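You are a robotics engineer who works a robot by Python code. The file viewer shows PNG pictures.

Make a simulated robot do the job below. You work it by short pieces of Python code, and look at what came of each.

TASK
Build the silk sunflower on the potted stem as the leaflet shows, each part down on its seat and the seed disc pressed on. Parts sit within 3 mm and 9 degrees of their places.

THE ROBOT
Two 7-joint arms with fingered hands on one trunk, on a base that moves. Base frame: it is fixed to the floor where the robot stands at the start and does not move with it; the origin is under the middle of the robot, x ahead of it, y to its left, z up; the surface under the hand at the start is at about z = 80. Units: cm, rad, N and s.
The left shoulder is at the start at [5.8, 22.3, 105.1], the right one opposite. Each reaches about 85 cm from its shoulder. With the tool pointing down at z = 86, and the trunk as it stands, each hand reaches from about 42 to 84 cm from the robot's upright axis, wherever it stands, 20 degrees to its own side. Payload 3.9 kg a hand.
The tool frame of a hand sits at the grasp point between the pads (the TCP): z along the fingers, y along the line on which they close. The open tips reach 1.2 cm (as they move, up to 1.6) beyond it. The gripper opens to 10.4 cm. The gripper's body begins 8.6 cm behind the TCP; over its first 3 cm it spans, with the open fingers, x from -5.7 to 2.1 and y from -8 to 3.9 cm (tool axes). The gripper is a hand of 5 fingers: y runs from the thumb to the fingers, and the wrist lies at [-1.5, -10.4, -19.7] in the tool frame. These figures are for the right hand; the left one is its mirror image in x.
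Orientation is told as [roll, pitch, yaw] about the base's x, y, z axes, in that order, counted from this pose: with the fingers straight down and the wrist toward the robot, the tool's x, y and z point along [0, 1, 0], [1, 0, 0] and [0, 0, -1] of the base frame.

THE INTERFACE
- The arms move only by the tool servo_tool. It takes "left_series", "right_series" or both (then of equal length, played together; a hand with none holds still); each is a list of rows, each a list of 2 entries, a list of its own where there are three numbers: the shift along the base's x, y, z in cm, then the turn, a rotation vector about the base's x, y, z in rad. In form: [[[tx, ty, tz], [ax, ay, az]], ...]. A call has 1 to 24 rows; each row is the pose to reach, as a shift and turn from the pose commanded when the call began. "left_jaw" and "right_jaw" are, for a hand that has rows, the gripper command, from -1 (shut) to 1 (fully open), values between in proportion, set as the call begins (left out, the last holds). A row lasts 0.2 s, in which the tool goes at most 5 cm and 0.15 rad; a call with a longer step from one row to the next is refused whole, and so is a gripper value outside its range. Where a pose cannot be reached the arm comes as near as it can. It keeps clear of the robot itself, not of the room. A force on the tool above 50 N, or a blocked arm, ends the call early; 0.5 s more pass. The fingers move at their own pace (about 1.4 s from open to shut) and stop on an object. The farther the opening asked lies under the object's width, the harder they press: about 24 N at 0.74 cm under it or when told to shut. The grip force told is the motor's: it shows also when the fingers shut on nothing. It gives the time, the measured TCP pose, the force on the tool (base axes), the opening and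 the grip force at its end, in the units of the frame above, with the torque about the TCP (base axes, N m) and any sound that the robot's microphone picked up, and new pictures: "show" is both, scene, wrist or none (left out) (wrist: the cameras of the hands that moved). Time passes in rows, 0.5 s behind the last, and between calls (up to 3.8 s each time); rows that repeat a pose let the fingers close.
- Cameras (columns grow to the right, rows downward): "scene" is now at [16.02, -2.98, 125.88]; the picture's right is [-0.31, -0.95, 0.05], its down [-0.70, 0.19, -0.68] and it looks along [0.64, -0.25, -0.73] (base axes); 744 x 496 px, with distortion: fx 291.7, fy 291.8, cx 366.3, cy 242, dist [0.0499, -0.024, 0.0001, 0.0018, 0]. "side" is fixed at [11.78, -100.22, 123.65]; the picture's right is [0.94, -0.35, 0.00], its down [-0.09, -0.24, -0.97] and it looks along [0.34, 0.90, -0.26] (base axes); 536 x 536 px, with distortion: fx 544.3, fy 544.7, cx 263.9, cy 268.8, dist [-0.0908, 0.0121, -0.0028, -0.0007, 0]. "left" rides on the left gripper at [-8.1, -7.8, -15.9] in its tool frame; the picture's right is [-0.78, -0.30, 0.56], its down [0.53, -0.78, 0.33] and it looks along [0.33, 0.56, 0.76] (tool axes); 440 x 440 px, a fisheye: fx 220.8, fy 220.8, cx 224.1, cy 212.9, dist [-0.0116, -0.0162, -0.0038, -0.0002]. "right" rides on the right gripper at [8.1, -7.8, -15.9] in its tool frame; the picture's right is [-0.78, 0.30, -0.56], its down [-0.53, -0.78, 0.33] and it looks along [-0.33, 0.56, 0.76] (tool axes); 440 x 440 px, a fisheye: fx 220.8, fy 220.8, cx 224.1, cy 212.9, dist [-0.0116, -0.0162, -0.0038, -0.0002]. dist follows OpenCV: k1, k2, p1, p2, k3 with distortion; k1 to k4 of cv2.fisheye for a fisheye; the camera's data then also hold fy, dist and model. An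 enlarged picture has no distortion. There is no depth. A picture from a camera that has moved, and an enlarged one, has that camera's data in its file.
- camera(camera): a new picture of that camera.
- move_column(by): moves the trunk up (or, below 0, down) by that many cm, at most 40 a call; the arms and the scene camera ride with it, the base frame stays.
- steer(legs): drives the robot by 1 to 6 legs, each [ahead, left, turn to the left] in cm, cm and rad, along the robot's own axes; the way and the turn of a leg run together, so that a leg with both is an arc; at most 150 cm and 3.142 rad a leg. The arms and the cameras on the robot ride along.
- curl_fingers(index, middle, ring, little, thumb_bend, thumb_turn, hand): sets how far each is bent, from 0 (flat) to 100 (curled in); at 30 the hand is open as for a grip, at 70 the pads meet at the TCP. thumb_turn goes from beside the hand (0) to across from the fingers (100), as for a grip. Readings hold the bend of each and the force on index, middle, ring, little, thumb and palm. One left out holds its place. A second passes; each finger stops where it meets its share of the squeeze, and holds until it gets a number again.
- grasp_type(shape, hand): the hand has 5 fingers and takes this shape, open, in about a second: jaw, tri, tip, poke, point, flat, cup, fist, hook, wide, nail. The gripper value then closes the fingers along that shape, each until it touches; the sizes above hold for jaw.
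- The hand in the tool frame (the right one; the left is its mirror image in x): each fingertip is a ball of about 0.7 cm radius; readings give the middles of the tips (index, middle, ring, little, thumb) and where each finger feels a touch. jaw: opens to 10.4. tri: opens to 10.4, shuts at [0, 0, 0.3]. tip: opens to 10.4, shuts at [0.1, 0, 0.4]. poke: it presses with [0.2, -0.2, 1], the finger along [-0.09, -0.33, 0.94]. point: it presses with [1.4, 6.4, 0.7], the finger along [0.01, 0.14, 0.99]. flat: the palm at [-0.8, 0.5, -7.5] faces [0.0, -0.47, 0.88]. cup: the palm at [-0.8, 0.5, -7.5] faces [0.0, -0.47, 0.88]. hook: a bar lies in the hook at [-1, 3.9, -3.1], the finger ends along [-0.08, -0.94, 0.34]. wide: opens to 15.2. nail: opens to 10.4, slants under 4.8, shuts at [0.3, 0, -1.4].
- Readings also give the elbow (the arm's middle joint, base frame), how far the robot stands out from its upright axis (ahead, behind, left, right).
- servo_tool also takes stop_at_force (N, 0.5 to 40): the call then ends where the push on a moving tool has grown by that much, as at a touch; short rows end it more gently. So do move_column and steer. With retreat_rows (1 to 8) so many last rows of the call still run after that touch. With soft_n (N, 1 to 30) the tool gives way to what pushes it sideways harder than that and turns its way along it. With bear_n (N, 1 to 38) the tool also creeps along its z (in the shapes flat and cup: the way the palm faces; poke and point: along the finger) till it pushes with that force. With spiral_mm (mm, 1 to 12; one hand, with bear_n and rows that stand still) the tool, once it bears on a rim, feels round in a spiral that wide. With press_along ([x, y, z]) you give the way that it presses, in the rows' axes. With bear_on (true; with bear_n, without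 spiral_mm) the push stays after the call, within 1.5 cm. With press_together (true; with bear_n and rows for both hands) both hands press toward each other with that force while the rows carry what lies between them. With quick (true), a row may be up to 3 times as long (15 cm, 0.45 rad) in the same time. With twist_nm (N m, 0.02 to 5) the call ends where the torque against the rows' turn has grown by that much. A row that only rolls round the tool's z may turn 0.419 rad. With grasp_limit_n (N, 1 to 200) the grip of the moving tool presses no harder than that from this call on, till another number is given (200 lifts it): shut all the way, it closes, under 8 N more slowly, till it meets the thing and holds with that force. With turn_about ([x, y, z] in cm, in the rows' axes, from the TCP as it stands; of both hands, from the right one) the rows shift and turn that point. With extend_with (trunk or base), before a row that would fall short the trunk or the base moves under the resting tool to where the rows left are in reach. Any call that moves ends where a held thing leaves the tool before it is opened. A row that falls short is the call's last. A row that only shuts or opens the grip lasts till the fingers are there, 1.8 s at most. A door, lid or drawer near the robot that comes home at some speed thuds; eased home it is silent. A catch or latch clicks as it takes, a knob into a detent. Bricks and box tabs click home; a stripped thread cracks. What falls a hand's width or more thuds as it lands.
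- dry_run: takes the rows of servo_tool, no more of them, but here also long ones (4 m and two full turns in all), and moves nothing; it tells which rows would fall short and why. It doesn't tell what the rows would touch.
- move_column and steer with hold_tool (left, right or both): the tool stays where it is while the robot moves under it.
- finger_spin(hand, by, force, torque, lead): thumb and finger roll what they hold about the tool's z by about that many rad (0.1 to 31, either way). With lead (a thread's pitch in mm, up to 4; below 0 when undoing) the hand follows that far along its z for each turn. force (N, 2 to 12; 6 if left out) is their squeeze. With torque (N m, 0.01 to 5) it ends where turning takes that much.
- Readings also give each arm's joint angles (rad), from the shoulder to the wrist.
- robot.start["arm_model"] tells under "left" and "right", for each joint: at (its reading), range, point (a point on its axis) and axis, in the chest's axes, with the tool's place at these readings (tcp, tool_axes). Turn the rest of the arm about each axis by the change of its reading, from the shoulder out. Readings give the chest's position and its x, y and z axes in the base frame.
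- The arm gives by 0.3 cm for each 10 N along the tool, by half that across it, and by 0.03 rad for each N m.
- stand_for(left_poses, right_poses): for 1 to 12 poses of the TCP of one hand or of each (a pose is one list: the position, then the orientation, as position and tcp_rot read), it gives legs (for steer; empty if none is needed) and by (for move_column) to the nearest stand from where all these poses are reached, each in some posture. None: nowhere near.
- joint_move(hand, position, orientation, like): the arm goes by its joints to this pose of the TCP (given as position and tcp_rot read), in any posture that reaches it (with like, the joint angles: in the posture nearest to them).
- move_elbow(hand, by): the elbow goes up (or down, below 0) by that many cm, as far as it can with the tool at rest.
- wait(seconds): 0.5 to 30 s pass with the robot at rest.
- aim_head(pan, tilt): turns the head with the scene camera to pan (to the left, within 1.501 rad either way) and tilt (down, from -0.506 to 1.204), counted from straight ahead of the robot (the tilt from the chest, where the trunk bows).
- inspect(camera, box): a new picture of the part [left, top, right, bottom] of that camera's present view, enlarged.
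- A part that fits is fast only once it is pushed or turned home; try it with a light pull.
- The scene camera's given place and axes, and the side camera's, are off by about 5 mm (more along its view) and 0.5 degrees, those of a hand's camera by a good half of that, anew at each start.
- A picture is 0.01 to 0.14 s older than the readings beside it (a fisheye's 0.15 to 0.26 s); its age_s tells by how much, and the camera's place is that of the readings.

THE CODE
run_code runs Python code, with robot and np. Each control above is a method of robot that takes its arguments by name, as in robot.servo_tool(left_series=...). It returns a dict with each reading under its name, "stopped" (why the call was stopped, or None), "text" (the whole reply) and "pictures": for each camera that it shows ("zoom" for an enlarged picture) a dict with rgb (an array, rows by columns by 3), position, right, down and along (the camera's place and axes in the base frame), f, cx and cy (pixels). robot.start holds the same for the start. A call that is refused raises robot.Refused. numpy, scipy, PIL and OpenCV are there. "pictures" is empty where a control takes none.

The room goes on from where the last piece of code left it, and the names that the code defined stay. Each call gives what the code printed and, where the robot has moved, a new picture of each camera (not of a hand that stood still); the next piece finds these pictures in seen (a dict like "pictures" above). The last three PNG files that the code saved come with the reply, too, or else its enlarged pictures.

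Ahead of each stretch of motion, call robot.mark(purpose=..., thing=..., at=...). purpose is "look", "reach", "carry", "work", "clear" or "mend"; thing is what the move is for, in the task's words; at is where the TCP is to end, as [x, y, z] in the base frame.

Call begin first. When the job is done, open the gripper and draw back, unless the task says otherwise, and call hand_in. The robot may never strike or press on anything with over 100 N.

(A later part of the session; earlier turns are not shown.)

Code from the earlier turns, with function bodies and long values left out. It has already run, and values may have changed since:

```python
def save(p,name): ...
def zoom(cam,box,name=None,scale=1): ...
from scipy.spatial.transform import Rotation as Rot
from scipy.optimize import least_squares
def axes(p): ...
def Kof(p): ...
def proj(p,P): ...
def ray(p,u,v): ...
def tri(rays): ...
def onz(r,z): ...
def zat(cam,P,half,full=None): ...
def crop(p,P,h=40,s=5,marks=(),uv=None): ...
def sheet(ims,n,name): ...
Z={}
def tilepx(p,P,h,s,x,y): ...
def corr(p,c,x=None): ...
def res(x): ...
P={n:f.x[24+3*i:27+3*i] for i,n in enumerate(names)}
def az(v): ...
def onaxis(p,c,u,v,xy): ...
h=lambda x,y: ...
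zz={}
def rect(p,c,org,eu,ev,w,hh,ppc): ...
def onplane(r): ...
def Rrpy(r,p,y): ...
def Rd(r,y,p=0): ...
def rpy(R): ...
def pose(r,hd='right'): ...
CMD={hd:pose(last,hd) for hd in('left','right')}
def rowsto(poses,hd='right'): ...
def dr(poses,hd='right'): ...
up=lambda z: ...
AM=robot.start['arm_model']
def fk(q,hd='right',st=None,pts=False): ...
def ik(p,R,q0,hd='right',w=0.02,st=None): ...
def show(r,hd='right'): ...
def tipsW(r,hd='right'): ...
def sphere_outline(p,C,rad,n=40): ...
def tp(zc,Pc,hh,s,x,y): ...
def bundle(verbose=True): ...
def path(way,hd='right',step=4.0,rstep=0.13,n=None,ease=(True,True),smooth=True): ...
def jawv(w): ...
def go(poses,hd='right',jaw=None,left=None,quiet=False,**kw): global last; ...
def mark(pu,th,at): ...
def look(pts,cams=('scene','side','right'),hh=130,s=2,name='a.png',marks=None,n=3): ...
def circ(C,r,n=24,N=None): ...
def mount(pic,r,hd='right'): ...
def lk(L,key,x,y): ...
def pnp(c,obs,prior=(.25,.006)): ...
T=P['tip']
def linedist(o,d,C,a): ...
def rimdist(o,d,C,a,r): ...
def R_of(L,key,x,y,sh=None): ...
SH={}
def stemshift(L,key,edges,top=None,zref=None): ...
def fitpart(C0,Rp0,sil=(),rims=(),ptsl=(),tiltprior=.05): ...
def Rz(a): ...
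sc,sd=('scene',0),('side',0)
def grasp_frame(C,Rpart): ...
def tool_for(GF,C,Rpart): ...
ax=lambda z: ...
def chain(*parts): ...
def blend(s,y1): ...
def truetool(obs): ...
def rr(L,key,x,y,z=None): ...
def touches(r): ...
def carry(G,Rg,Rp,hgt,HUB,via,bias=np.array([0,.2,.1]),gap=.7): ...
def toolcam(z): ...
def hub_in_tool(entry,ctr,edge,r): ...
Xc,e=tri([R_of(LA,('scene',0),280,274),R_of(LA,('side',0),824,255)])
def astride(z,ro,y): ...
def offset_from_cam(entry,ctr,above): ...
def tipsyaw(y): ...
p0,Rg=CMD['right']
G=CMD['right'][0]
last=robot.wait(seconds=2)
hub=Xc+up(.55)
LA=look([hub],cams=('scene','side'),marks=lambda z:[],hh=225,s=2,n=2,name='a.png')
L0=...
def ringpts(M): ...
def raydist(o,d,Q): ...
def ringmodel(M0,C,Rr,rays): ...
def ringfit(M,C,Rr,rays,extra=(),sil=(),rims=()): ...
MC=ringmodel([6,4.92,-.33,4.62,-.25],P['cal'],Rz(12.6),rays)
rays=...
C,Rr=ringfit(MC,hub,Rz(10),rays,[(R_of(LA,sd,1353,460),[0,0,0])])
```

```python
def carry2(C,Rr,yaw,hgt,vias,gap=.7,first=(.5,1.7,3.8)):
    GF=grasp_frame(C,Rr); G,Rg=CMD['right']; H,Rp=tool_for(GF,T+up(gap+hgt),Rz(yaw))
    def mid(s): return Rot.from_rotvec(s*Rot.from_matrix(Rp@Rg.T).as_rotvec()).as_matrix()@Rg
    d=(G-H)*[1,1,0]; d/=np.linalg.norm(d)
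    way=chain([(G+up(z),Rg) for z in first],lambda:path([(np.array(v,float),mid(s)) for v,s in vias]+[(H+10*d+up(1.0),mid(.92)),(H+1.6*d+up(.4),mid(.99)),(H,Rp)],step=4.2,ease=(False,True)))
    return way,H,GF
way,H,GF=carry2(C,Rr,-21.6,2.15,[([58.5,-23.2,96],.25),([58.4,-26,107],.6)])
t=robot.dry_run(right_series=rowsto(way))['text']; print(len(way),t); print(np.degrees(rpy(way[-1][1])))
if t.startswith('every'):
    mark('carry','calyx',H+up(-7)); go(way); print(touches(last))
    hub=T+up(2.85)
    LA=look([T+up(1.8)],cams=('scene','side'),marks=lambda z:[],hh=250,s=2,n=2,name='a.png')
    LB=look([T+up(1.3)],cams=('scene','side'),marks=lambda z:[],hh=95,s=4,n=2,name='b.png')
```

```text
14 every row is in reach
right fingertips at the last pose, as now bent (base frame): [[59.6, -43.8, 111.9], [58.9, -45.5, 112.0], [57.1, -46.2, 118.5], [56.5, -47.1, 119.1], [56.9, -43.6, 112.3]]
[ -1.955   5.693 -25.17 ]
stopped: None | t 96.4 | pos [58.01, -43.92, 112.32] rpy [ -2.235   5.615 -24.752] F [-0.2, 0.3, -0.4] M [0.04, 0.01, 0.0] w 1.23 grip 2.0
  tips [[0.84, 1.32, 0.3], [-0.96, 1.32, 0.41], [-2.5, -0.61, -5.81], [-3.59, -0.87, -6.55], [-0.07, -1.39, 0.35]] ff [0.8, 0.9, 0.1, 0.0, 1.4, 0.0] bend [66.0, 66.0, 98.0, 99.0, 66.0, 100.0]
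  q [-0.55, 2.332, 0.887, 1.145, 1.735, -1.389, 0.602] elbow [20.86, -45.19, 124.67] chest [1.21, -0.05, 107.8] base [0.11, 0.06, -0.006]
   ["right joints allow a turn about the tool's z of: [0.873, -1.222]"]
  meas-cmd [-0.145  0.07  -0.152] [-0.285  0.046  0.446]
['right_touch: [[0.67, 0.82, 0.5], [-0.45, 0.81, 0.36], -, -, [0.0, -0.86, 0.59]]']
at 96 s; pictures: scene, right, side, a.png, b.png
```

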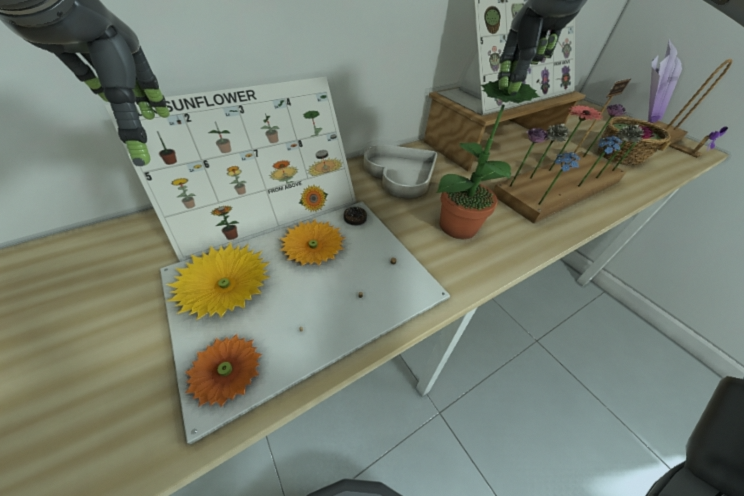

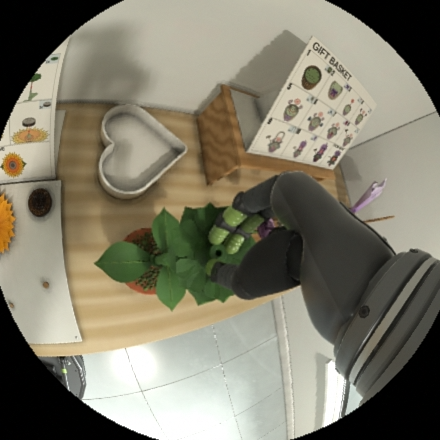

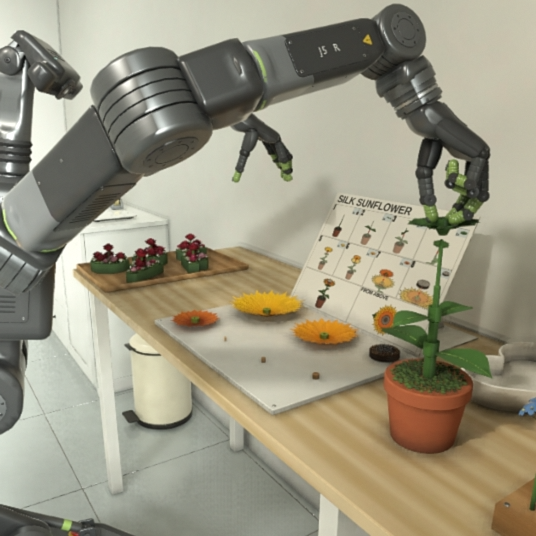

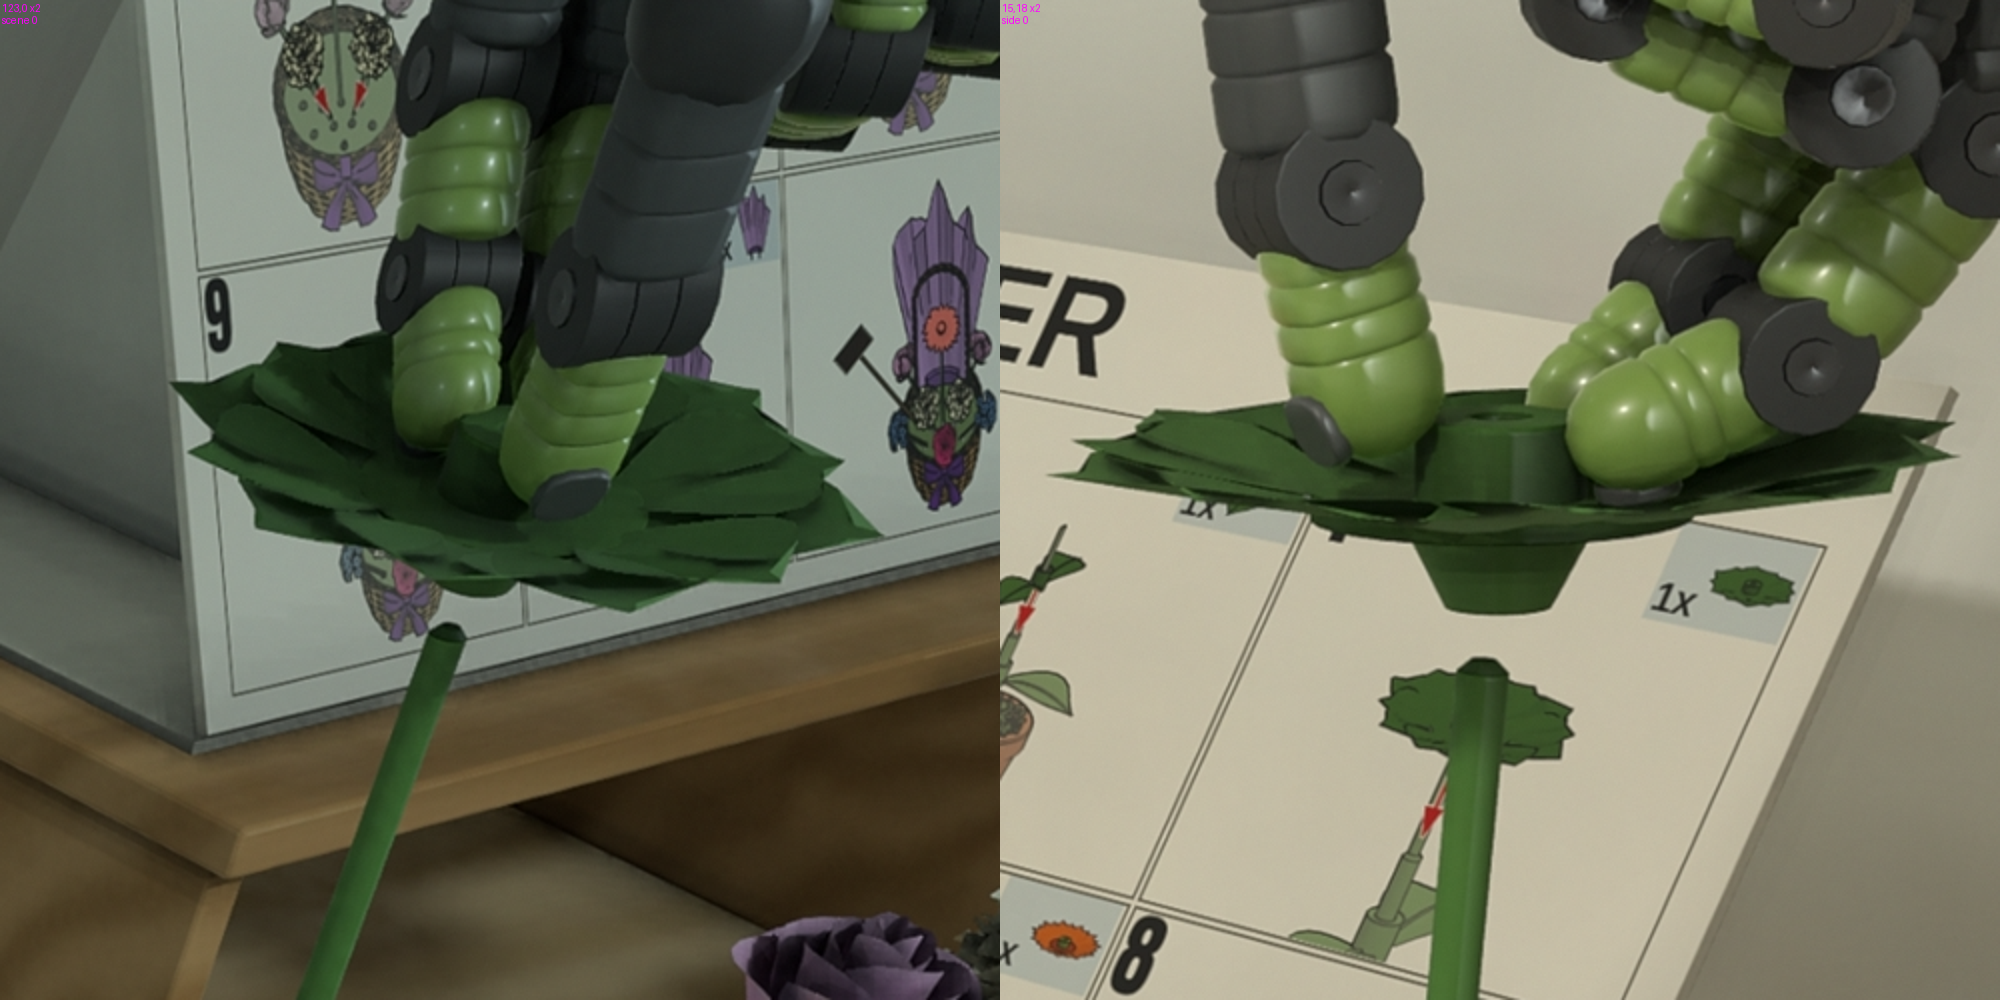

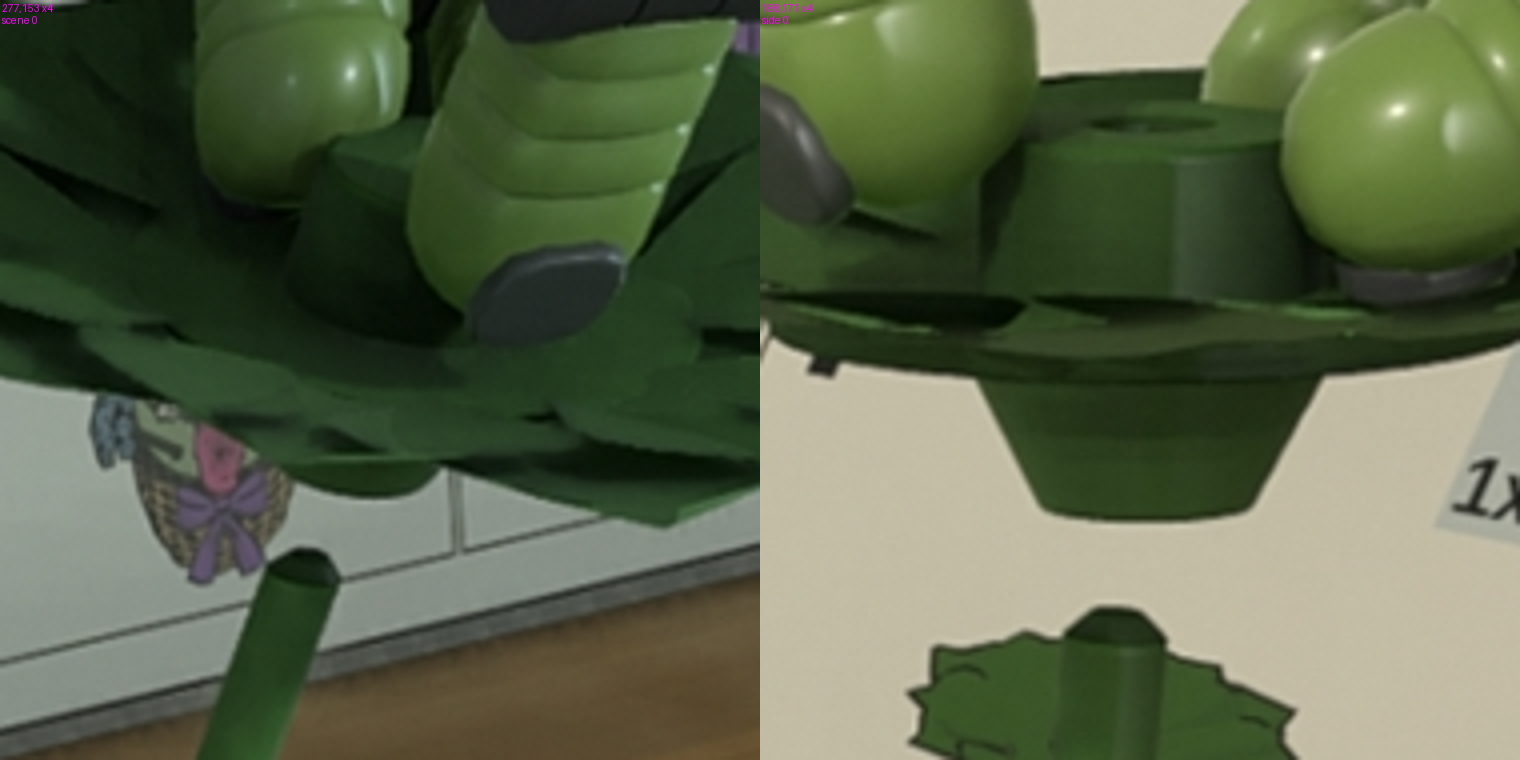

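```python
stemshift(LB,sc,[(266,570),(197,755),(340,585),(280,755)],(309,555)); stemshift(LB,sd,[(1061,645),(1167,648)],(1114,609))
rays=[R_of(LA,sc,*q) for q in[(170,381),(189,452),(256,527),(635,611),(782,582),(882,535),(843,461),(757,391),(277,343)]]+[R_of(LA,sd,*q) for q in[(1154,410),(1073,441),(1048,475),(1890,491),(1958,456),(1953,424)]]
rims=[(R_of(LB,sd,*q),-2.15,.55) for q in[(1043,511),(1100,519),(1160,521),(1220,518),(1252,509)]]+[(R_of(LB,sc,*q),-2.15,.55) for q in[(320,487),(370,497),(410,493),(432,480)]]
C,Rr=ringfit(MC,hub,Rz(-21.6),rays,[(R_of(LB,sd,1155,124),[0,0,0])],rims=rims)
print('bottom-T',C-2.15*Rr[:,2]-T)
```

```text
shift scene [-0.048 -0.028 -0.047] [np.float64(-0.266), np.float64(-0.284), np.float64(0.268), np.float64(0.283)]
shift side [ 0.008 -0.015 -0.033] [np.float64(-0.275), np.float64(0.275)]
res [-0.01 -0.04 -0.04 -0.03  0.   -0.06 -0.05 -0.05  0.03 -0.01 -0.01 -0.   -0.    0.   -0.01  0.   -0.01  0.03 -0.02 -0.01 -0.04 -0.   -0.   -0.
  0.01 -0.    0.04  0.02  0.01  0.01  0.02  0.02 -0.    0.01  0.01 -0.01 -0.03  0.02 -0.   -0.03  0.02 -0.03 -0.02  0.01 -0.02  0.01  0.    0.04
 -0.    0.01  0.03 -0.02  0.03  0.03 -0.03  0.02 -0.  ]
top [ 58.161 -44.041 111.906] axis [-0.042  0.053  0.998] tilt deg 3.8885251595689563 yaw -18.836570616719897
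[2, 3, 4, 6, 7, 8, 9, 10, 1, 4, 5, 6, 10, 11, 0]
bottom-T [ 0.036 -0.11   0.572]
at 96 s; pictures: none, as the robot has not moved
```

```python
GF=grasp_frame(C,Rr); y0=az(Rr[:,0])
way=[tool_for(GF,ax(z),Rz(y0+(-21.6-y0)*s)) for z,s in[(111.75,0),(111.45,0),(111,0),(110.3,.1),(109.3,.3),(108.1,.55),(106.9,.8),(106,1),(105.5,1),(105.2,1)]]
print(way[0][0]-CMD['right'][0])
go(way,stop_at_force=3); print(touches(last))
p,R=pose(last)
LA=look([ax(p[2]-1.3)],cams=('scene','side'),marks=lambda z:[(proj(z,circ(ax(102.8),.45)),(255,255,0))],hh=250,s=2,n=2,name='a.png')
```

```text
[ 0.079 -0.034 -0.154]
stopped: None | t 99.9 | pos [58.21, -44.05, 105.84] rpy [ -0.115   9.339 -27.101] F [1.1, -0.5, -0.1] M [0.0, 0.05, 0.02] w 1.23 grip 2.2
  tips [[0.88, 1.25, 0.48], [-0.96, 1.32, 0.41], [-2.5, -0.61, -5.81], [-3.59, -0.87, -6.55], [0.01, -1.23, 0.36]] ff [0.7, 1.4, 0.0, 0.1, 0.8, 0.0] bend [66.0, 66.0, 98.0, 99.0, 65.0, 100.0]
  q [-0.618, 2.272, 0.85, 1.23, 1.737, -1.316, 0.7] elbow [21.29, -46.41, 122.46] chest [1.22, -0.07, 107.8] base [0.11, 0.06, -0.006]
   ["right joints allow a turn about the tool's z of: [1.047, -1.396]"]
  meas-cmd [-0.024 -0.025  0.072] [0.163 0.096 0.531]
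['right_touch: [[0.6, 0.69, 0.54], [-0.73, 1.06, 0.5], -, -, [0.0, -0.78, 0.78]]']
at 100 s; pictures: scene, right, side, a.png
```

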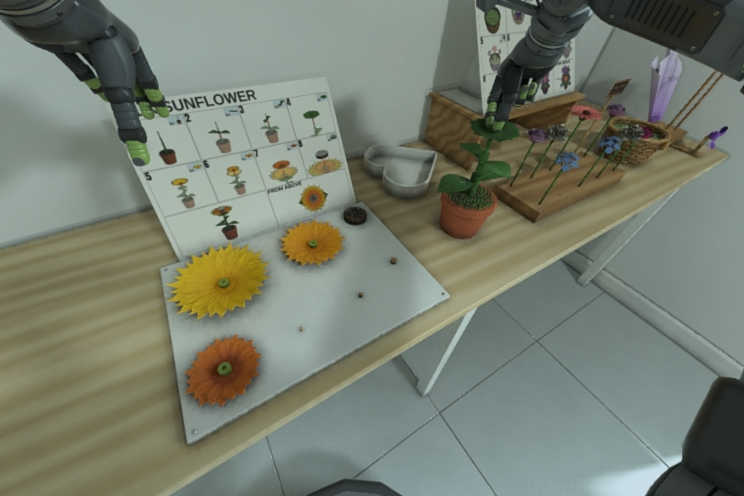

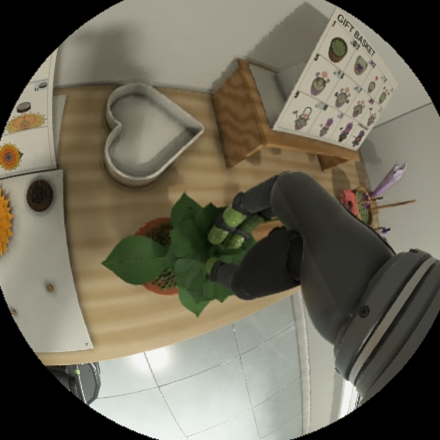

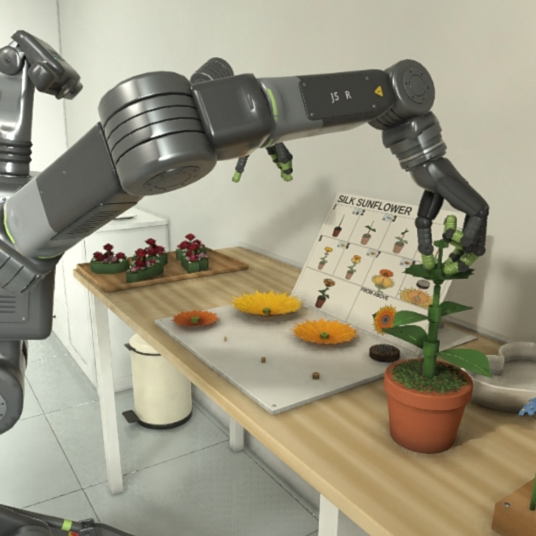

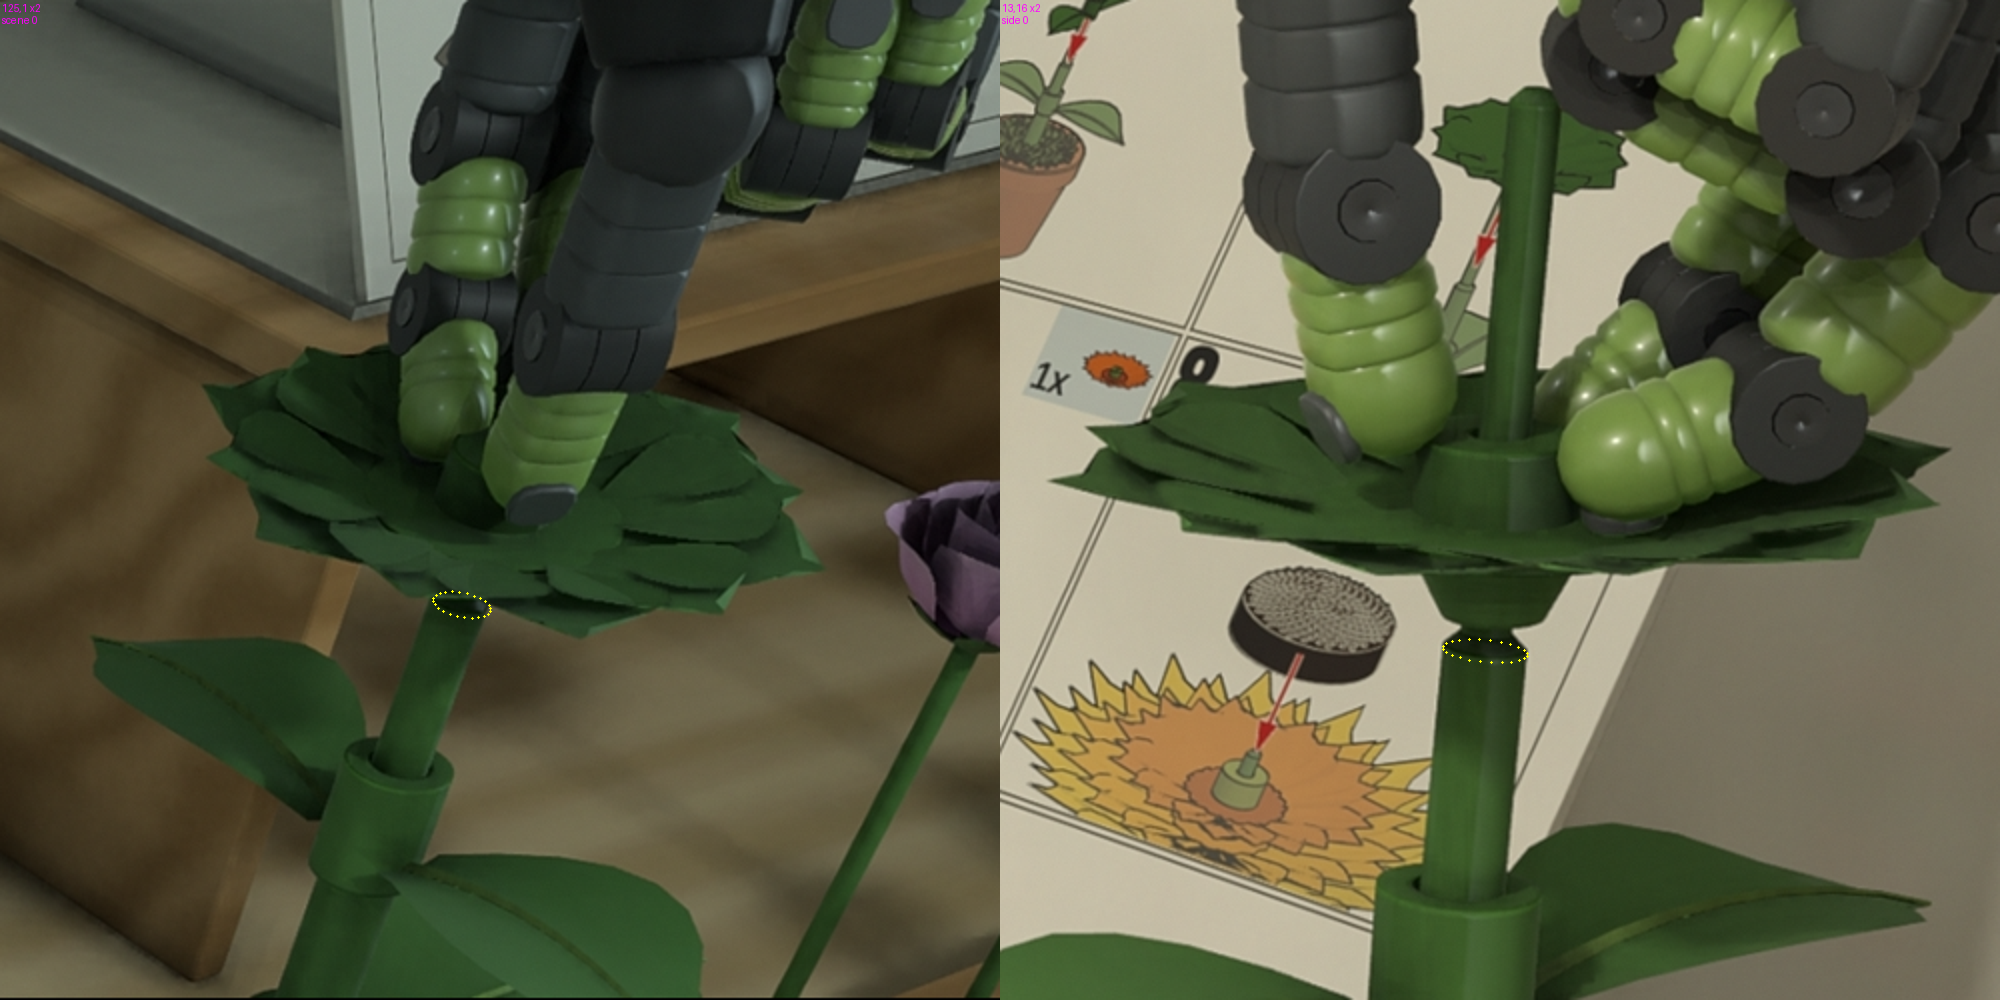

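```python
p0,Rc=CMD['right']
wayA=[(p0+up(-.08),Rc),(p0+up(.1),Rc),(p0+up(1.2),Rc)]
wayA=chain(wayA,lambda:path([(p0+up(6.6),Rd(0,-24,5))],step=3.5,ease=(False,True)))
Rg=Rd(0,15,-2); G=P['yel']+up(.3)-[.1,.2,0]
sv=CMD['right']; CMD['right']=wayA[-1]
wayB=path([(np.array([56.5,-34,112]),Rd(0,-16,3)),(np.array([54.5,-6,101]),Rd(0,5,0)),(G+[0,-1.2,8.5],Rd(0,14,-2)),(G+up(2.4),Rg)],step=4.8); CMD['right']=sv
pl,Rl=CMD['left']; n=len(wayB)
wayL=[(pl+np.array([-6,18,0])*(lambda s:s*s*(3-2*s))(min(1,(i+1)/9)),Rl) for i in range(n)]
print(len(wayA),n)
print(robot.dry_run(right_series=rowsto(wayA+wayB[:-1]+[(G,Rg)]),left_series=rowsto([(pl,Rl)]*len(wayA)+wayL,'left'))['text'])
```

```text
5 16
right hand would fall short: row 14, 15, 16, 17, 18, 19, 20, 21 (row 14: joint 2 at its end (1 is at the shoulder); short by 1.8 cm and 0.017 rad; another posture of the arm reaches the last pose; with extend_with the robot looks for a place from which the rows are in reach)
left fingertips at the last pose, as now bent (base frame): [[53.1, 27.0, 112.0], [53.2, 28.7, 111.9], [53.3, 30.4, 112.4], [53.0, 31.9, 114.3], [41.4, 27.6, 112.2]]
right fingertips at the last pose, as now bent (base frame): [[55.7, 11.1, 82.2], [56.2, 9.3, 82.2], [54.5, 7.2, 88.4], [54.6, 6.1, 89.0], [53.4, 9.5, 82.2]]
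at 100 s; pictures: scene, side
```

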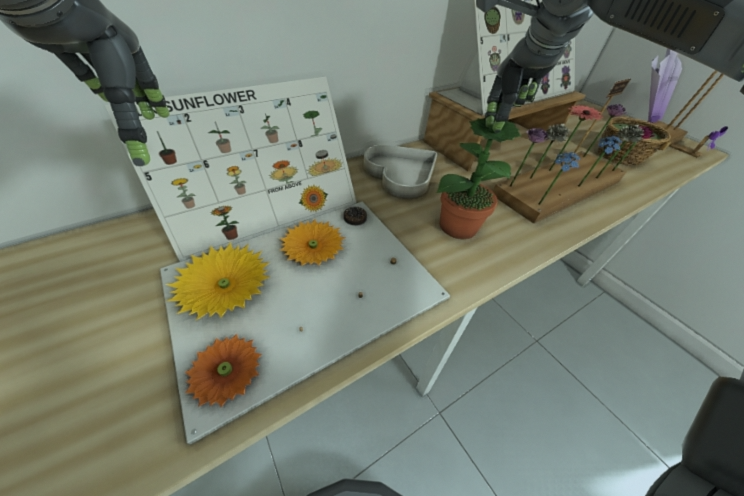

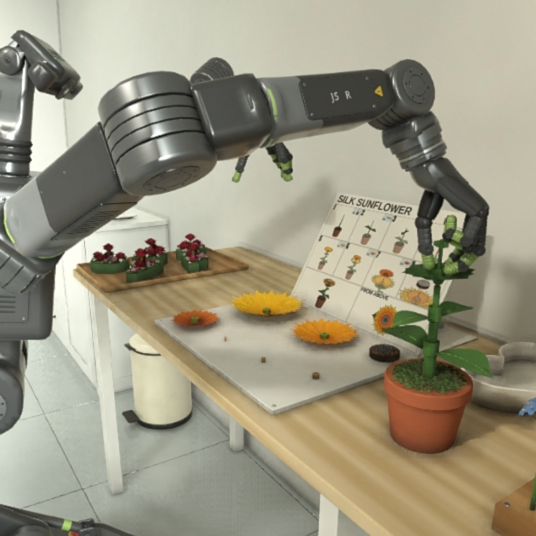

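```python
lo,hi=np.array(AM['right']['range']).T
def ikfam(p,R,starts):
    out=[]
    for q0_ in starts:
        def f(q):
            a,B=fk(q); return np.r_[(a-p),30*Rot.from_matrix(B@R.T).as_rotvec(),0.003*(q-q0_),0.05*((q-(lo+hi)/2)/((hi-lo)/2))**8]
        s=least_squares(f,np.clip(q0_,lo+.01,hi-.01),bounds=(lo,hi),max_nfev=60); out.append((s.x,np.linalg.norm(s.fun[:6]),np.min(np.minimum(s.x-lo,hi-s.x))))
    return out
qa=np.array(last['right_joint angles']); qb=np.array([2.0,.6,-1.3,1.6,1.8,-1.6,1.0])
for nm,pp,ys in(('yel',P['yel']+up(.3),(15,40,63)),('yelup',np.array([54.5,-3,102]),(10,40)),('amb',P['amb']+up(.3),(0,25)),('org',P['org']+up(.3),(20,50,80)),('T',T+up(2.5),(-25,0))):
    for y in ys:
        for q,e,m in ikfam(pp,Rd(0,y),(qa,qb)): print(nm,y,q,round(e,2),round(m,2),fk(q,pts=True)[2][3].round(0))
```

```text
yel 15 [-1.152  2.566  1.156  1.98   0.954 -0.795  1.451] 15.23 0.0 [ 33. -39. 114.]
yel 15 [ 1.619  0.093 -1.613  1.478  0.877 -1.261  1.243] 0.0 0.49 [ 38. -23. 104.]
yel 40 [-1.152  2.566  1.13   1.921  1.102 -0.564  0.968] 13.4 0.0 [ 33. -39. 114.]
yel 40 [ 1.565  0.179 -1.532  1.465  1.032 -1.043  0.694] 0.0 0.58 [ 37. -26. 103.]
yel 63 [-1.152  2.566  1.115  1.851  1.533 -0.423  0.249] 13.04 0.0 [ 33. -39. 114.]
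yel 63 [ 1.542  0.192 -1.48   1.348  1.362 -0.945  0.058] 0.0 0.59 [ 37. -27. 102.]
yelup 10 [-1.088  2.566  1.571  1.817  1.315 -1.307  1.124] 3.64 0.0 [ 32. -38. 117.]
yelup 10 [ 2.114  0.437 -1.639  1.688  1.369 -1.332  1.129] 0.0 0.68 [ 33. -34. 119.]
yelup 40 [-1.107  2.566  1.571  1.682  1.578 -1.103  0.477] 1.36 0.0 [ 32. -38. 116.]
yelup 40 [ 1.949  0.52  -1.447  1.628  1.515 -1.214  0.467] 0.0 0.79 [ 34. -37. 114.]
amb 0 [-1.152  2.566  1.067  1.76   1.033 -0.907  1.45 ] 4.85 0.0 [ 33. -39. 114.]
amb 0 [ 1.571  0.483 -1.532  1.593  0.849 -1.28   1.206] 0.0 0.73 [ 35. -36. 103.]
amb 25 [-1.152  2.566  1.03   1.668  1.234 -0.634  0.905] 2.81 0.0 [ 33. -39. 114.]
amb 25 [ 1.548  0.564 -1.492  1.564  1.051 -1.027  0.669] 0.0 0.95 [ 33. -38. 103.]
org 20 [-1.152  2.566  1.187  2.326  0.864 -0.977  1.654] 12.78 0.0 [ 33. -39. 114.]
org 20 [ 1.754  0.09  -1.776  2.041  0.865 -1.431  1.716] 0.0 0.47 [ 38. -23. 108.]
org 50 [-1.152  2.566  1.15   2.256  0.931 -0.682  1.149] 9.84 0.0 [ 33. -39. 114.]
org 50 [ 1.596  0.265 -1.634  2.046  0.885 -1.167  1.037] 0.0 0.47 [ 37. -29. 103.]
org 80 [-1.152  2.566  1.134  2.15   1.429 -0.459  0.264] 8.95 0.0 [ 33. -39. 114.]
org 80 [ 1.51   0.325 -1.521  1.919  1.251 -0.988  0.227] 0.0 0.59 [ 36. -31. 101.]
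T -25 [-0.582  2.221  1.004  1.289  1.574 -1.348  0.709] 0.0 0.34 [ 20. -47. 122.]
T -25 [ 2.316  0.975 -1.725  1.289  1.371 -1.511  0.692] 0.0 0.5 [ 22. -48. 118.]
T 0 [-0.573  2.184  0.974  1.199  1.851 -1.229  0.156] 0.0 0.38 [ 19. -48. 122.]
T 0 [ 2.209  1.017 -1.545  1.199  1.535 -1.45   0.183] 0.0 0.56 [ 22. -49. 116.]
at 100 s; pictures: none, as the robot has not moved
```

```python
qs=ikfam(*wayA[-1],(qa,))[0][0]; print(qs)
def sim(qs,qe,n=13):
    a=fk(qs)[0]; b=fk(qe)[0]; u=(b-a)/np.linalg.norm(b-a)
    for s in np.linspace(0,1,n):
        p,R,J=fk(qs+s*(qe-qs),pts=True); print(round(s,2),p.round(1),'off',round(float(np.linalg.norm(np.cross(p-a,u))),1),'rpy',np.degrees(rpy(R)).round(0),'elbow',J[3].round(0),'wrist',J[5].round(0))
for tgt,y in((P['yel']+up(9),15),(np.array([50,-12,105]),5)):
    qe=ikfam(tgt,Rd(0,y),(np.array([1.7,.3,-1.55,1.6,1.0,-1.3,1.2]),))[0]; print(qe); sim(qs,qe[0])
```

```text
[-0.634  2.273  1.063  1.15   1.643 -1.431  0.604]
(array([ 1.832,  0.094, -1.609,  1.484,  1.094, -1.295,  1.216]), np.float64(1.2417454696384189e-05), np.float64(0.49525520349823493))
0.0 [ 58.2 -44.  112.4] off 0.0 rpy [  0.   5. -24.] elbow [ 21. -46. 123.] wrist [ 50. -42. 133.]
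0.08 [ 52.7 -55.1 111.8] off 7.7 rpy [  3.   4. -38.] elbow [ 16. -50. 121.] wrist [ 44. -52. 132.]
0.17 [ 47.  -62.8 107.5] off 16.6 rpy [  7.   7. -48.] elbow [ 11. -53. 118.] wrist [ 39. -59. 128.]
0.25 [ 43.2 -66.4 100.3] off 25.1 rpy [ 12.  12. -55.] elbow [  8. -54. 113.] wrist [ 35. -65. 121.]
0.33 [ 42.3 -65.5  91.8] off 31.6 rpy [ 16.  20. -57.] elbow [  7. -55. 107.] wrist [ 35. -66. 113.]
0.42 [ 44.5 -60.2  84.2] off 35.0 rpy [ 20.  27. -54.] elbow [  9. -54. 101.] wrist [ 37. -64. 105.]
0.5 [ 49.  -51.4  79.1] off 34.9 rpy [ 25.  32. -46.] elbow [ 12. -52.  97.] wrist [ 42. -58.  99.]
0.58 [ 54.  -40.1  77.2] off 31.5 rpy [ 29.  33. -35.] elbow [ 18. -49.  94.] wrist [ 48. -49.  97.]
0.67 [ 58.  -27.6  78.5] off 25.6 rpy [ 31.  31. -23.] elbow [ 24. -45.  93.] wrist [ 53. -38.  98.]
0.75 [ 59.8 -15.3  81.8] off 18.4 rpy [ 29.  26. -12.] elbow [ 30. -40.  95.] wrist [ 55. -26. 101.]
0.83 [59.3 -4.3 85.8] off 11.0 rpy [23. 18. -2.] elbow [ 34. -35.  99.] wrist [ 55. -13. 106.]
0.92 [57.2  4.3 89. ] off 4.7 rpy [14.  9.  7.] elbow [ 37. -29. 105.] wrist [ 51.  -3. 109.]
1.0 [54.8 10.2 91.2] off 0.0 rpy [ 0.  0. 15.] elbow [ 38. -23. 111.] wrist [ 45.   6. 111.]
(array([ 2.14 ,  0.706, -1.525,  1.915,  1.404, -1.488,  1.138]), np.float64(0.0005549179103111317), np.float64(0.5187537085770149))
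0.0 [ 58.2 -44.  112.4] off 0.0 rpy [  0.   5. -24.] elbow [ 21. -46. 123.] wrist [ 50. -42. 133.]
0.08 [ 53.1 -51.9 113.9] off 6.9 rpy [  1.   3. -34.] elbow [ 16. -49. 123.] wrist [ 44. -48. 134.]
0.17 [ 48.1 -57.6 112.7] off 13.3 rpy [  5.   3. -41.] elbow [ 11. -51. 121.] wrist [ 39. -54. 133.]
0.25 [ 44.4 -60.7 109.3] off 18.5 rpy [ 10.   6. -46.] elbow [  8. -53. 118.] wrist [ 35. -58. 130.]
0.33 [ 42.9 -60.9 104.7] off 21.7 rpy [ 14.  11. -48.] elbow [  6. -54. 114.] wrist [ 34. -60. 125.]
0.42 [ 43.6 -58.3 100.2] off 22.6 rpy [ 19.  15. -45.] elbow [  6. -55. 110.] wrist [ 34. -60. 120.]
0.5 [ 46.  -53.1  97.1] off 21.5 rpy [ 24.  18. -39.] elbow [  8. -55. 106.] wrist [ 37. -57. 117.]
0.58 [ 49.1 -46.   95.9] off 18.5 rpy [ 27.  19. -31.] elbow [ 12. -54. 104.] wrist [ 40. -53. 115.]
0.67 [ 51.7 -37.8  96.6] off 14.5 rpy [ 28.  18. -22.] elbow [ 17. -53. 103.] wrist [ 43. -46. 116.]
0.75 [ 53.1 -29.4  98.7] off 10.1 rpy [ 26.  14. -14.] elbow [ 21. -51. 104.] wrist [ 45. -38. 118.]
0.83 [ 52.9 -21.8 101.2] off 6.0 rpy [21. 10. -6.] elbow [ 25. -48. 108.] wrist [ 45. -29. 121.]
0.92 [ 51.7 -15.8 103.4] off 2.6 rpy [12.  5.  0.] elbow [ 28. -45. 112.] wrist [ 43. -21. 123.]
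1.0 [ 50. -12. 105.] off 0.0 rpy [0. 0. 5.] elbow [ 29. -42. 118.] wrist [ 40. -14. 125.]
at 100 s; pictures: none, as the robot has not moved
```

```python
def plantdist(p,R):
    pts=p+np.array([[0,0,1],[0,3,0],[0,-3,0],[-5.5,5,-3],[2,5,-5],[-5.5,4,-9],[8.1,-7.8,-15.9],[-4,-6,-12]])@R.T
    r=np.linalg.norm(pts[:,:2]-T[:2],axis=1); d1=np.hypot(np.maximum(r-10.6,0),np.maximum(pts[:,2]-99.6,0)); d2=np.hypot(np.maximum(r-5,0),np.maximum(pts[:,2]-109.3,0)); return min(d1.min(),d2.min())
def simq(qs,qe):
    Ps=[fk(qs+s*(qe-qs)) for s in np.linspace(0,1,15)]; a,b=Ps[0][0],Ps[-1][0]; u=(b-a)/np.linalg.norm(b-a)
    ps=np.array([p for p,R in Ps]); return dict(off=np.linalg.norm(np.cross(ps-a,u),axis=1).max().round(1),zmin=ps[:,2].min().round(1),plant=round(min(plantdist(*q) for q in Ps),1),length=np.linalg.norm(np.diff(ps,axis=0),axis=1).sum().round(0),dq=np.abs(qe-qs).max().round(2))
for W1 in([38,-34,110],[42,-32,111],[36,-36,112],[40,-38,112]):
    q1_=ikfam(np.array(W1,float),Rd(0,-8),(np.array([-.1,2.1,.7,2,1.7,-1.4,.7]),))[0][0]
    for W2,y in(([42,-15,106],0),([46,-5,102],8),([50,4,98],12)):
        for qb_ in([1.6,.7,-1.3,2,1.3,-1.4,1.1],[2.3,.7,-1.8,2,1.5,-1.4,1.1]):
            q2_=ikfam(np.array(W2,float),Rd(0,y),(np.array(qb_),))[0][0]; print(W1,q1_[:3].round(1),W2,q2_[:3].round(1),simq(q1_,q2_))
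```

```text
[38, -34, 110] [0.3 1.9 0.5] [42, -15, 106] [ 2.3  0.8 -1.5] {'off': np.float64(5.1), 'zmin': np.float64(104.2), 'plant': np.float64(6.9), 'length': np.float64(27.0), 'dq': np.float64(2.01)}
[38, -34, 110] [0.3 1.9 0.5] [42, -15, 106] [ 2.4  0.8 -1.7] {'off': np.float64(4.6), 'zmin': np.float64(104.5), 'plant': np.float64(7.1), 'length': np.float64(27.0), 'dq': np.float64(2.18)}
[38, -34, 110] [0.3 1.9 0.5] [46, -5, 102] [ 2.   0.5 -1.4] {'off': np.float64(7.9), 'zmin': np.float64(101.1), 'plant': np.float64(3.1), 'length': np.float64(40.0), 'dq': np.float64(1.92)}
[38, -34, 110] [0.3 1.9 0.5] [46, -5, 102] [ 2.3  0.6 -1.7] {'off': np.float64(6.4), 'zmin': np.float64(102.0), 'plant': np.float64(4.0), 'length': np.float64(38.0), 'dq': np.float64(2.2)}
[38, -34, 110] [0.3 1.9 0.5] [50, 4, 98] [ 2.   0.3 -1.5] {'off': np.float64(10.4), 'zmin': np.float64(98.0), 'plant': np.float64(0.4), 'length': np.float64(53.0), 'dq': np.float64(2.07)}
[38, -34, 110] [0.3 1.9 0.5] [50, 4, 98] [ 2.1  0.3 -1.7] {'off': np.float64(9.3), 'zmin': np.float64(98.0), 'plant': np.float64(0.8), 'length': np.float64(51.0), 'dq': np.float64(2.21)}
[42, -32, 111] [0.  2.1 0.7] [42, -15, 106] [ 2.3  0.8 -1.5] {'off': np.float64(7.1), 'zmin': np.float64(103.8), 'plant': np.float64(5.4), 'length': np.float64(33.0), 'dq': np.float64(2.23)}
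[42, -32, 111] [0.  2.1 0.7] [42, -15, 106] [ 2.4  0.8 -1.7] {'off': np.float64(6.6), 'zmin': np.float64(104.2), 'plant': np.float64(5.5), 'length': np.float64(33.0), 'dq': np.float64(2.38)}
[42, -32, 111] [0.  2.1 0.7] [46, -5, 102] [ 2.   0.5 -1.4] {'off': np.float64(10.1), 'zmin': np.float64(100.1), 'plant': np.float64(1.0), 'length': np.float64(47.0), 'dq': np.float64(2.08)}
[42, -32, 111] [0.  2.1 0.7] [46, -5, 102] [ 2.3  0.6 -1.7] {'off': np.float64(8.5), 'zmin': np.float64(101.8), 'plant': np.float64(1.8), 'length': np.float64(45.0), 'dq': np.float64(2.36)}
[42, -32, 111] [0.  2.1 0.7] [50, 4, 98] [ 2.   0.3 -1.5] {'off': np.float64(13.1), 'zmin': np.float64(97.1), 'plant': np.float64(0.0), 'length': np.float64(60.0), 'dq': np.float64(2.22)}
[42, -32, 111] [0.  2.1 0.7] [50, 4, 98] [ 2.1  0.3 -1.7] {'off': np.float64(12.0), 'zmin': np.float64(98.0), 'plant': np.float64(0.0), 'length': np.float64(58.0), 'dq': np.float64(2.36)}
[36, -36, 112] [0.4 1.9 0.5] [42, -15, 106] [ 2.3  0.8 -1.5] {'off': np.float64(5.3), 'zmin': np.float64(105.1), 'plant': np.float64(7.9), 'length': np.float64(28.0), 'dq': np.float64(1.96)}
[36, -36, 112] [0.4 1.9 0.5] [42, -15, 106] [ 2.4  0.8 -1.7] {'off': np.float64(4.9), 'zmin': np.float64(105.6), 'plant': np.float64(8.2), 'length': np.float64(27.0), 'dq': np.float64(2.13)}
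[36, -36, 112] [0.4 1.9 0.5] [46, -5, 102] [ 2.   0.5 -1.4] {'off': np.float64(8.0), 'zmin': np.float64(102.0), 'plant': np.float64(4.1), 'length': np.float64(41.0), 'dq': np.float64(1.87)}
[36, -36, 112] [0.4 1.9 0.5] [46, -5, 102] [ 2.3  0.6 -1.7] {'off': np.float64(6.6), 'zmin': np.float64(102.0), 'plant': np.float64(5.2), 'length': np.float64(40.0), 'dq': np.float64(2.15)}
[36, -36, 112] [0.4 1.9 0.5] [50, 4, 98] [ 2.   0.3 -1.5] {'off': np.float64(10.4), 'zmin': np.float64(98.0), 'plant': np.float64(0.8), 'length': np.float64(53.0), 'dq': np.float64(2.02)}
[36, -36, 112] [0.4 1.9 0.5] [50, 4, 98] [ 2.1  0.3 -1.7] {'off': np.float64(9.3), 'zmin': np.float64(98.0), 'plant': np.float64(2.0), 'length': np.float64(52.0), 'dq': np.float64(2.16)}
[40, -38, 112] [0.2 1.9 0.6] [42, -15, 106] [ 2.3  0.8 -1.5] {'off': np.float64(6.2), 'zmin': np.float64(104.2), 'plant': np.float64(5.5), 'length': np.float64(32.0), 'dq': np.float64(2.1)}
[40, -38, 112] [0.2 1.9 0.6] [42, -15, 106] [ 2.4  0.8 -1.7] {'off': np.float64(5.8), 'zmin': np.float64(104.7), 'plant': np.float64(5.8), 'length': np.float64(31.0), 'dq': np.float64(2.27)}
[40, -38, 112] [0.2 1.9 0.6] [46, -5, 102] [ 2.   0.5 -1.4] {'off': np.float64(9.3), 'zmin': np.float64(100.6), 'plant': np.float64(1.0), 'length': np.float64(45.0), 'dq': np.float64(2.01)}
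[40, -38, 112] [0.2 1.9 0.6] [46, -5, 102] [ 2.3  0.6 -1.7] {'off': np.float64(7.9), 'zmin': np.float64(102.0), 'plant': np.float64(2.1), 'length': np.float64(44.0), 'dq': np.float64(2.29)}
[40, -38, 112] [0.2 1.9 0.6] [50, 4, 98] [ 2.   0.3 -1.5] {'off': np.float64(12.1), 'zmin': np.float64(97.8), 'plant': np.float64(0.0), 'length': np.float64(58.0), 'dq': np.float64(2.15)}
[40, -38, 112] [0.2 1.9 0.6] [50, 4, 98] [ 2.1  0.3 -1.7] {'off': np.float64(11.0), 'zmin': np.float64(98.0), 'plant': np.float64(0.0), 'length': np.float64(57.0), 'dq': np.float64(2.29)}
at 100 s; pictures: none, as the robot has not moved
```

```python
mark('clear','calyx',wayA[-1][0]); go(wayA,jaw=jawv(2.4))
W1=np.array([36.5,-33,112.]); way=path([(np.array([50,-41,112.8]),Rd(0,-18,2)),(W1,Rd(0,-8))],step=4.8); n=len(way)
wayL=[(pl+np.array([-6,18,0])*(lambda s:s*s*(3-2*s))((i+1)/n),Rl) for i in range(n)]
t=robot.dry_run(right_series=rowsto(way),left_series=rowsto(wayL,'left'))['text']; print(n,t)
if t.startswith('every'):
    mark('reach','yellow petal ring',P['yel']+up(.3)); go(way,left=wayL)
    qs=np.array(last['right_joint angles'])
    for W2,y in(([41,-14,108],0),([43,-10,106],4)):
        qe=ikfam(np.array(W2,float),Rd(0,y),(np.array([2.2,.75,-1.6,2.1,1.5,-1.4,1.1]),))[0][0]; print(W2,qe,simq(qs,qe))
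    LA=look([ax(104.5)],cams=('scene','side'),marks=lambda z:[(proj(z,circ(ax(102.8),.45)),(255,255,0))],hh=250,s=2,n=2,name='a.png')
    LB=look([T],cams=('scene','side'),marks=lambda z:[(proj(z,T),(255,255,0))],hh=95,s=4,n=2,name='b.png')
```

```text
stopped: None | t 102.3 | pos [58.11, -44.18, 112.38] rpy [  0.115   4.87  -23.892] F [-0.1, 0.1, 0.3] M [0.02, -0.02, 0.0] w 2.55 grip 0.0
  tips [[0.91, 1.91, 0.38], [-0.85, 1.93, 0.4], [-2.52, -0.68, -5.55], [-3.63, -0.83, -6.08], [-0.04, -1.94, 0.3]] ff [0.0, 0.1, 0.0, 0.0, 0.0, 0.0] bend [61.0, 61.0, 95.0, 97.0, 60.0, 100.0]
  q [-0.539, 2.311, 0.883, 1.154, 1.754, -1.36, 0.595] elbow [20.48, -45.59, 124.82] chest [1.2, -0.05, 107.8] base [0.11, 0.06, -0.006]
   ["right joints allow a turn about the tool's z of: [1.047, -1.222]"]
  meas-cmd [-0.124 -0.155  0.012] [ 0.052 -0.165  0.098]
7 every row is in reach
left fingertips at the last pose, as now bent (base frame): [[53.1, 27.0, 112.0], [53.2, 28.7, 111.9], [53.3, 30.4, 112.4], [53.0, 31.9, 114.3], [41.4, 27.6, 112.2]]
right fingertips at the last pose, as now bent (base frame): [[38.5, -32.5, 111.6], [38.2, -34.3, 111.6], [35.4, -35.5, 117.6], [35.2, -36.6, 118.2], [34.5, -32.9, 111.7]]
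stopped: None | t 104.9 | pos [36.54, -33.17, 112.03] rpy [ 0.057 -0.115 -7.964] F [-0.3, 0.4, -0.5] M [-0.02, 0.01, 0.01] w 2.55 grip 0.0
  tips [[0.91, 1.91, 0.38], [-0.85, 1.93, 0.4], [-2.52, -0.68, -5.55], [-3.63, -0.83, -6.08], [-0.04, -1.94, 0.3]] ff [0.1, 0.0, 0.0, 0.1, 0.1, 0.1] bend [61.0, 61.0, 95.0, 97.0, 60.0, 100.0]
  q [-0.035, 1.859, 0.967, 2.133, 1.745, -1.632, 0.899] elbow [8.06, -53.31, 117.54] chest [1.11, -0.05, 107.74] base [0.11, 0.06, -0.006]
   ["left joints allow a turn about the tool's z of: [0.524, -2.094]", "right joints allow a turn about the tool's z of: [1.745, -2.618]"]
  meas-cmd [ 0.04 -0.17  0.03] [ 0.041 -0.121  0.036]
[41, -14, 108] [ 2.442  0.808 -1.638  2.154  1.619 -1.533  1.344] {'off': np.float64(5.2), 'zmin': np.float64(106.6), 'plant': np.float64(9.1), 'length': np.float64(29.0), 'dq': np.float64(2.6)}
[43, -10, 106] [ 2.368  0.696 -1.652  2.104  1.55  -1.461  1.353] {'off': np.float64(6.0), 'zmin': np.float64(105.7), 'plant': np.float64(7.6), 'length': np.float64(34.0), 'dq': np.float64(2.62)}
at 105 s; pictures: scene, right, left, side, a.png, b.png
```

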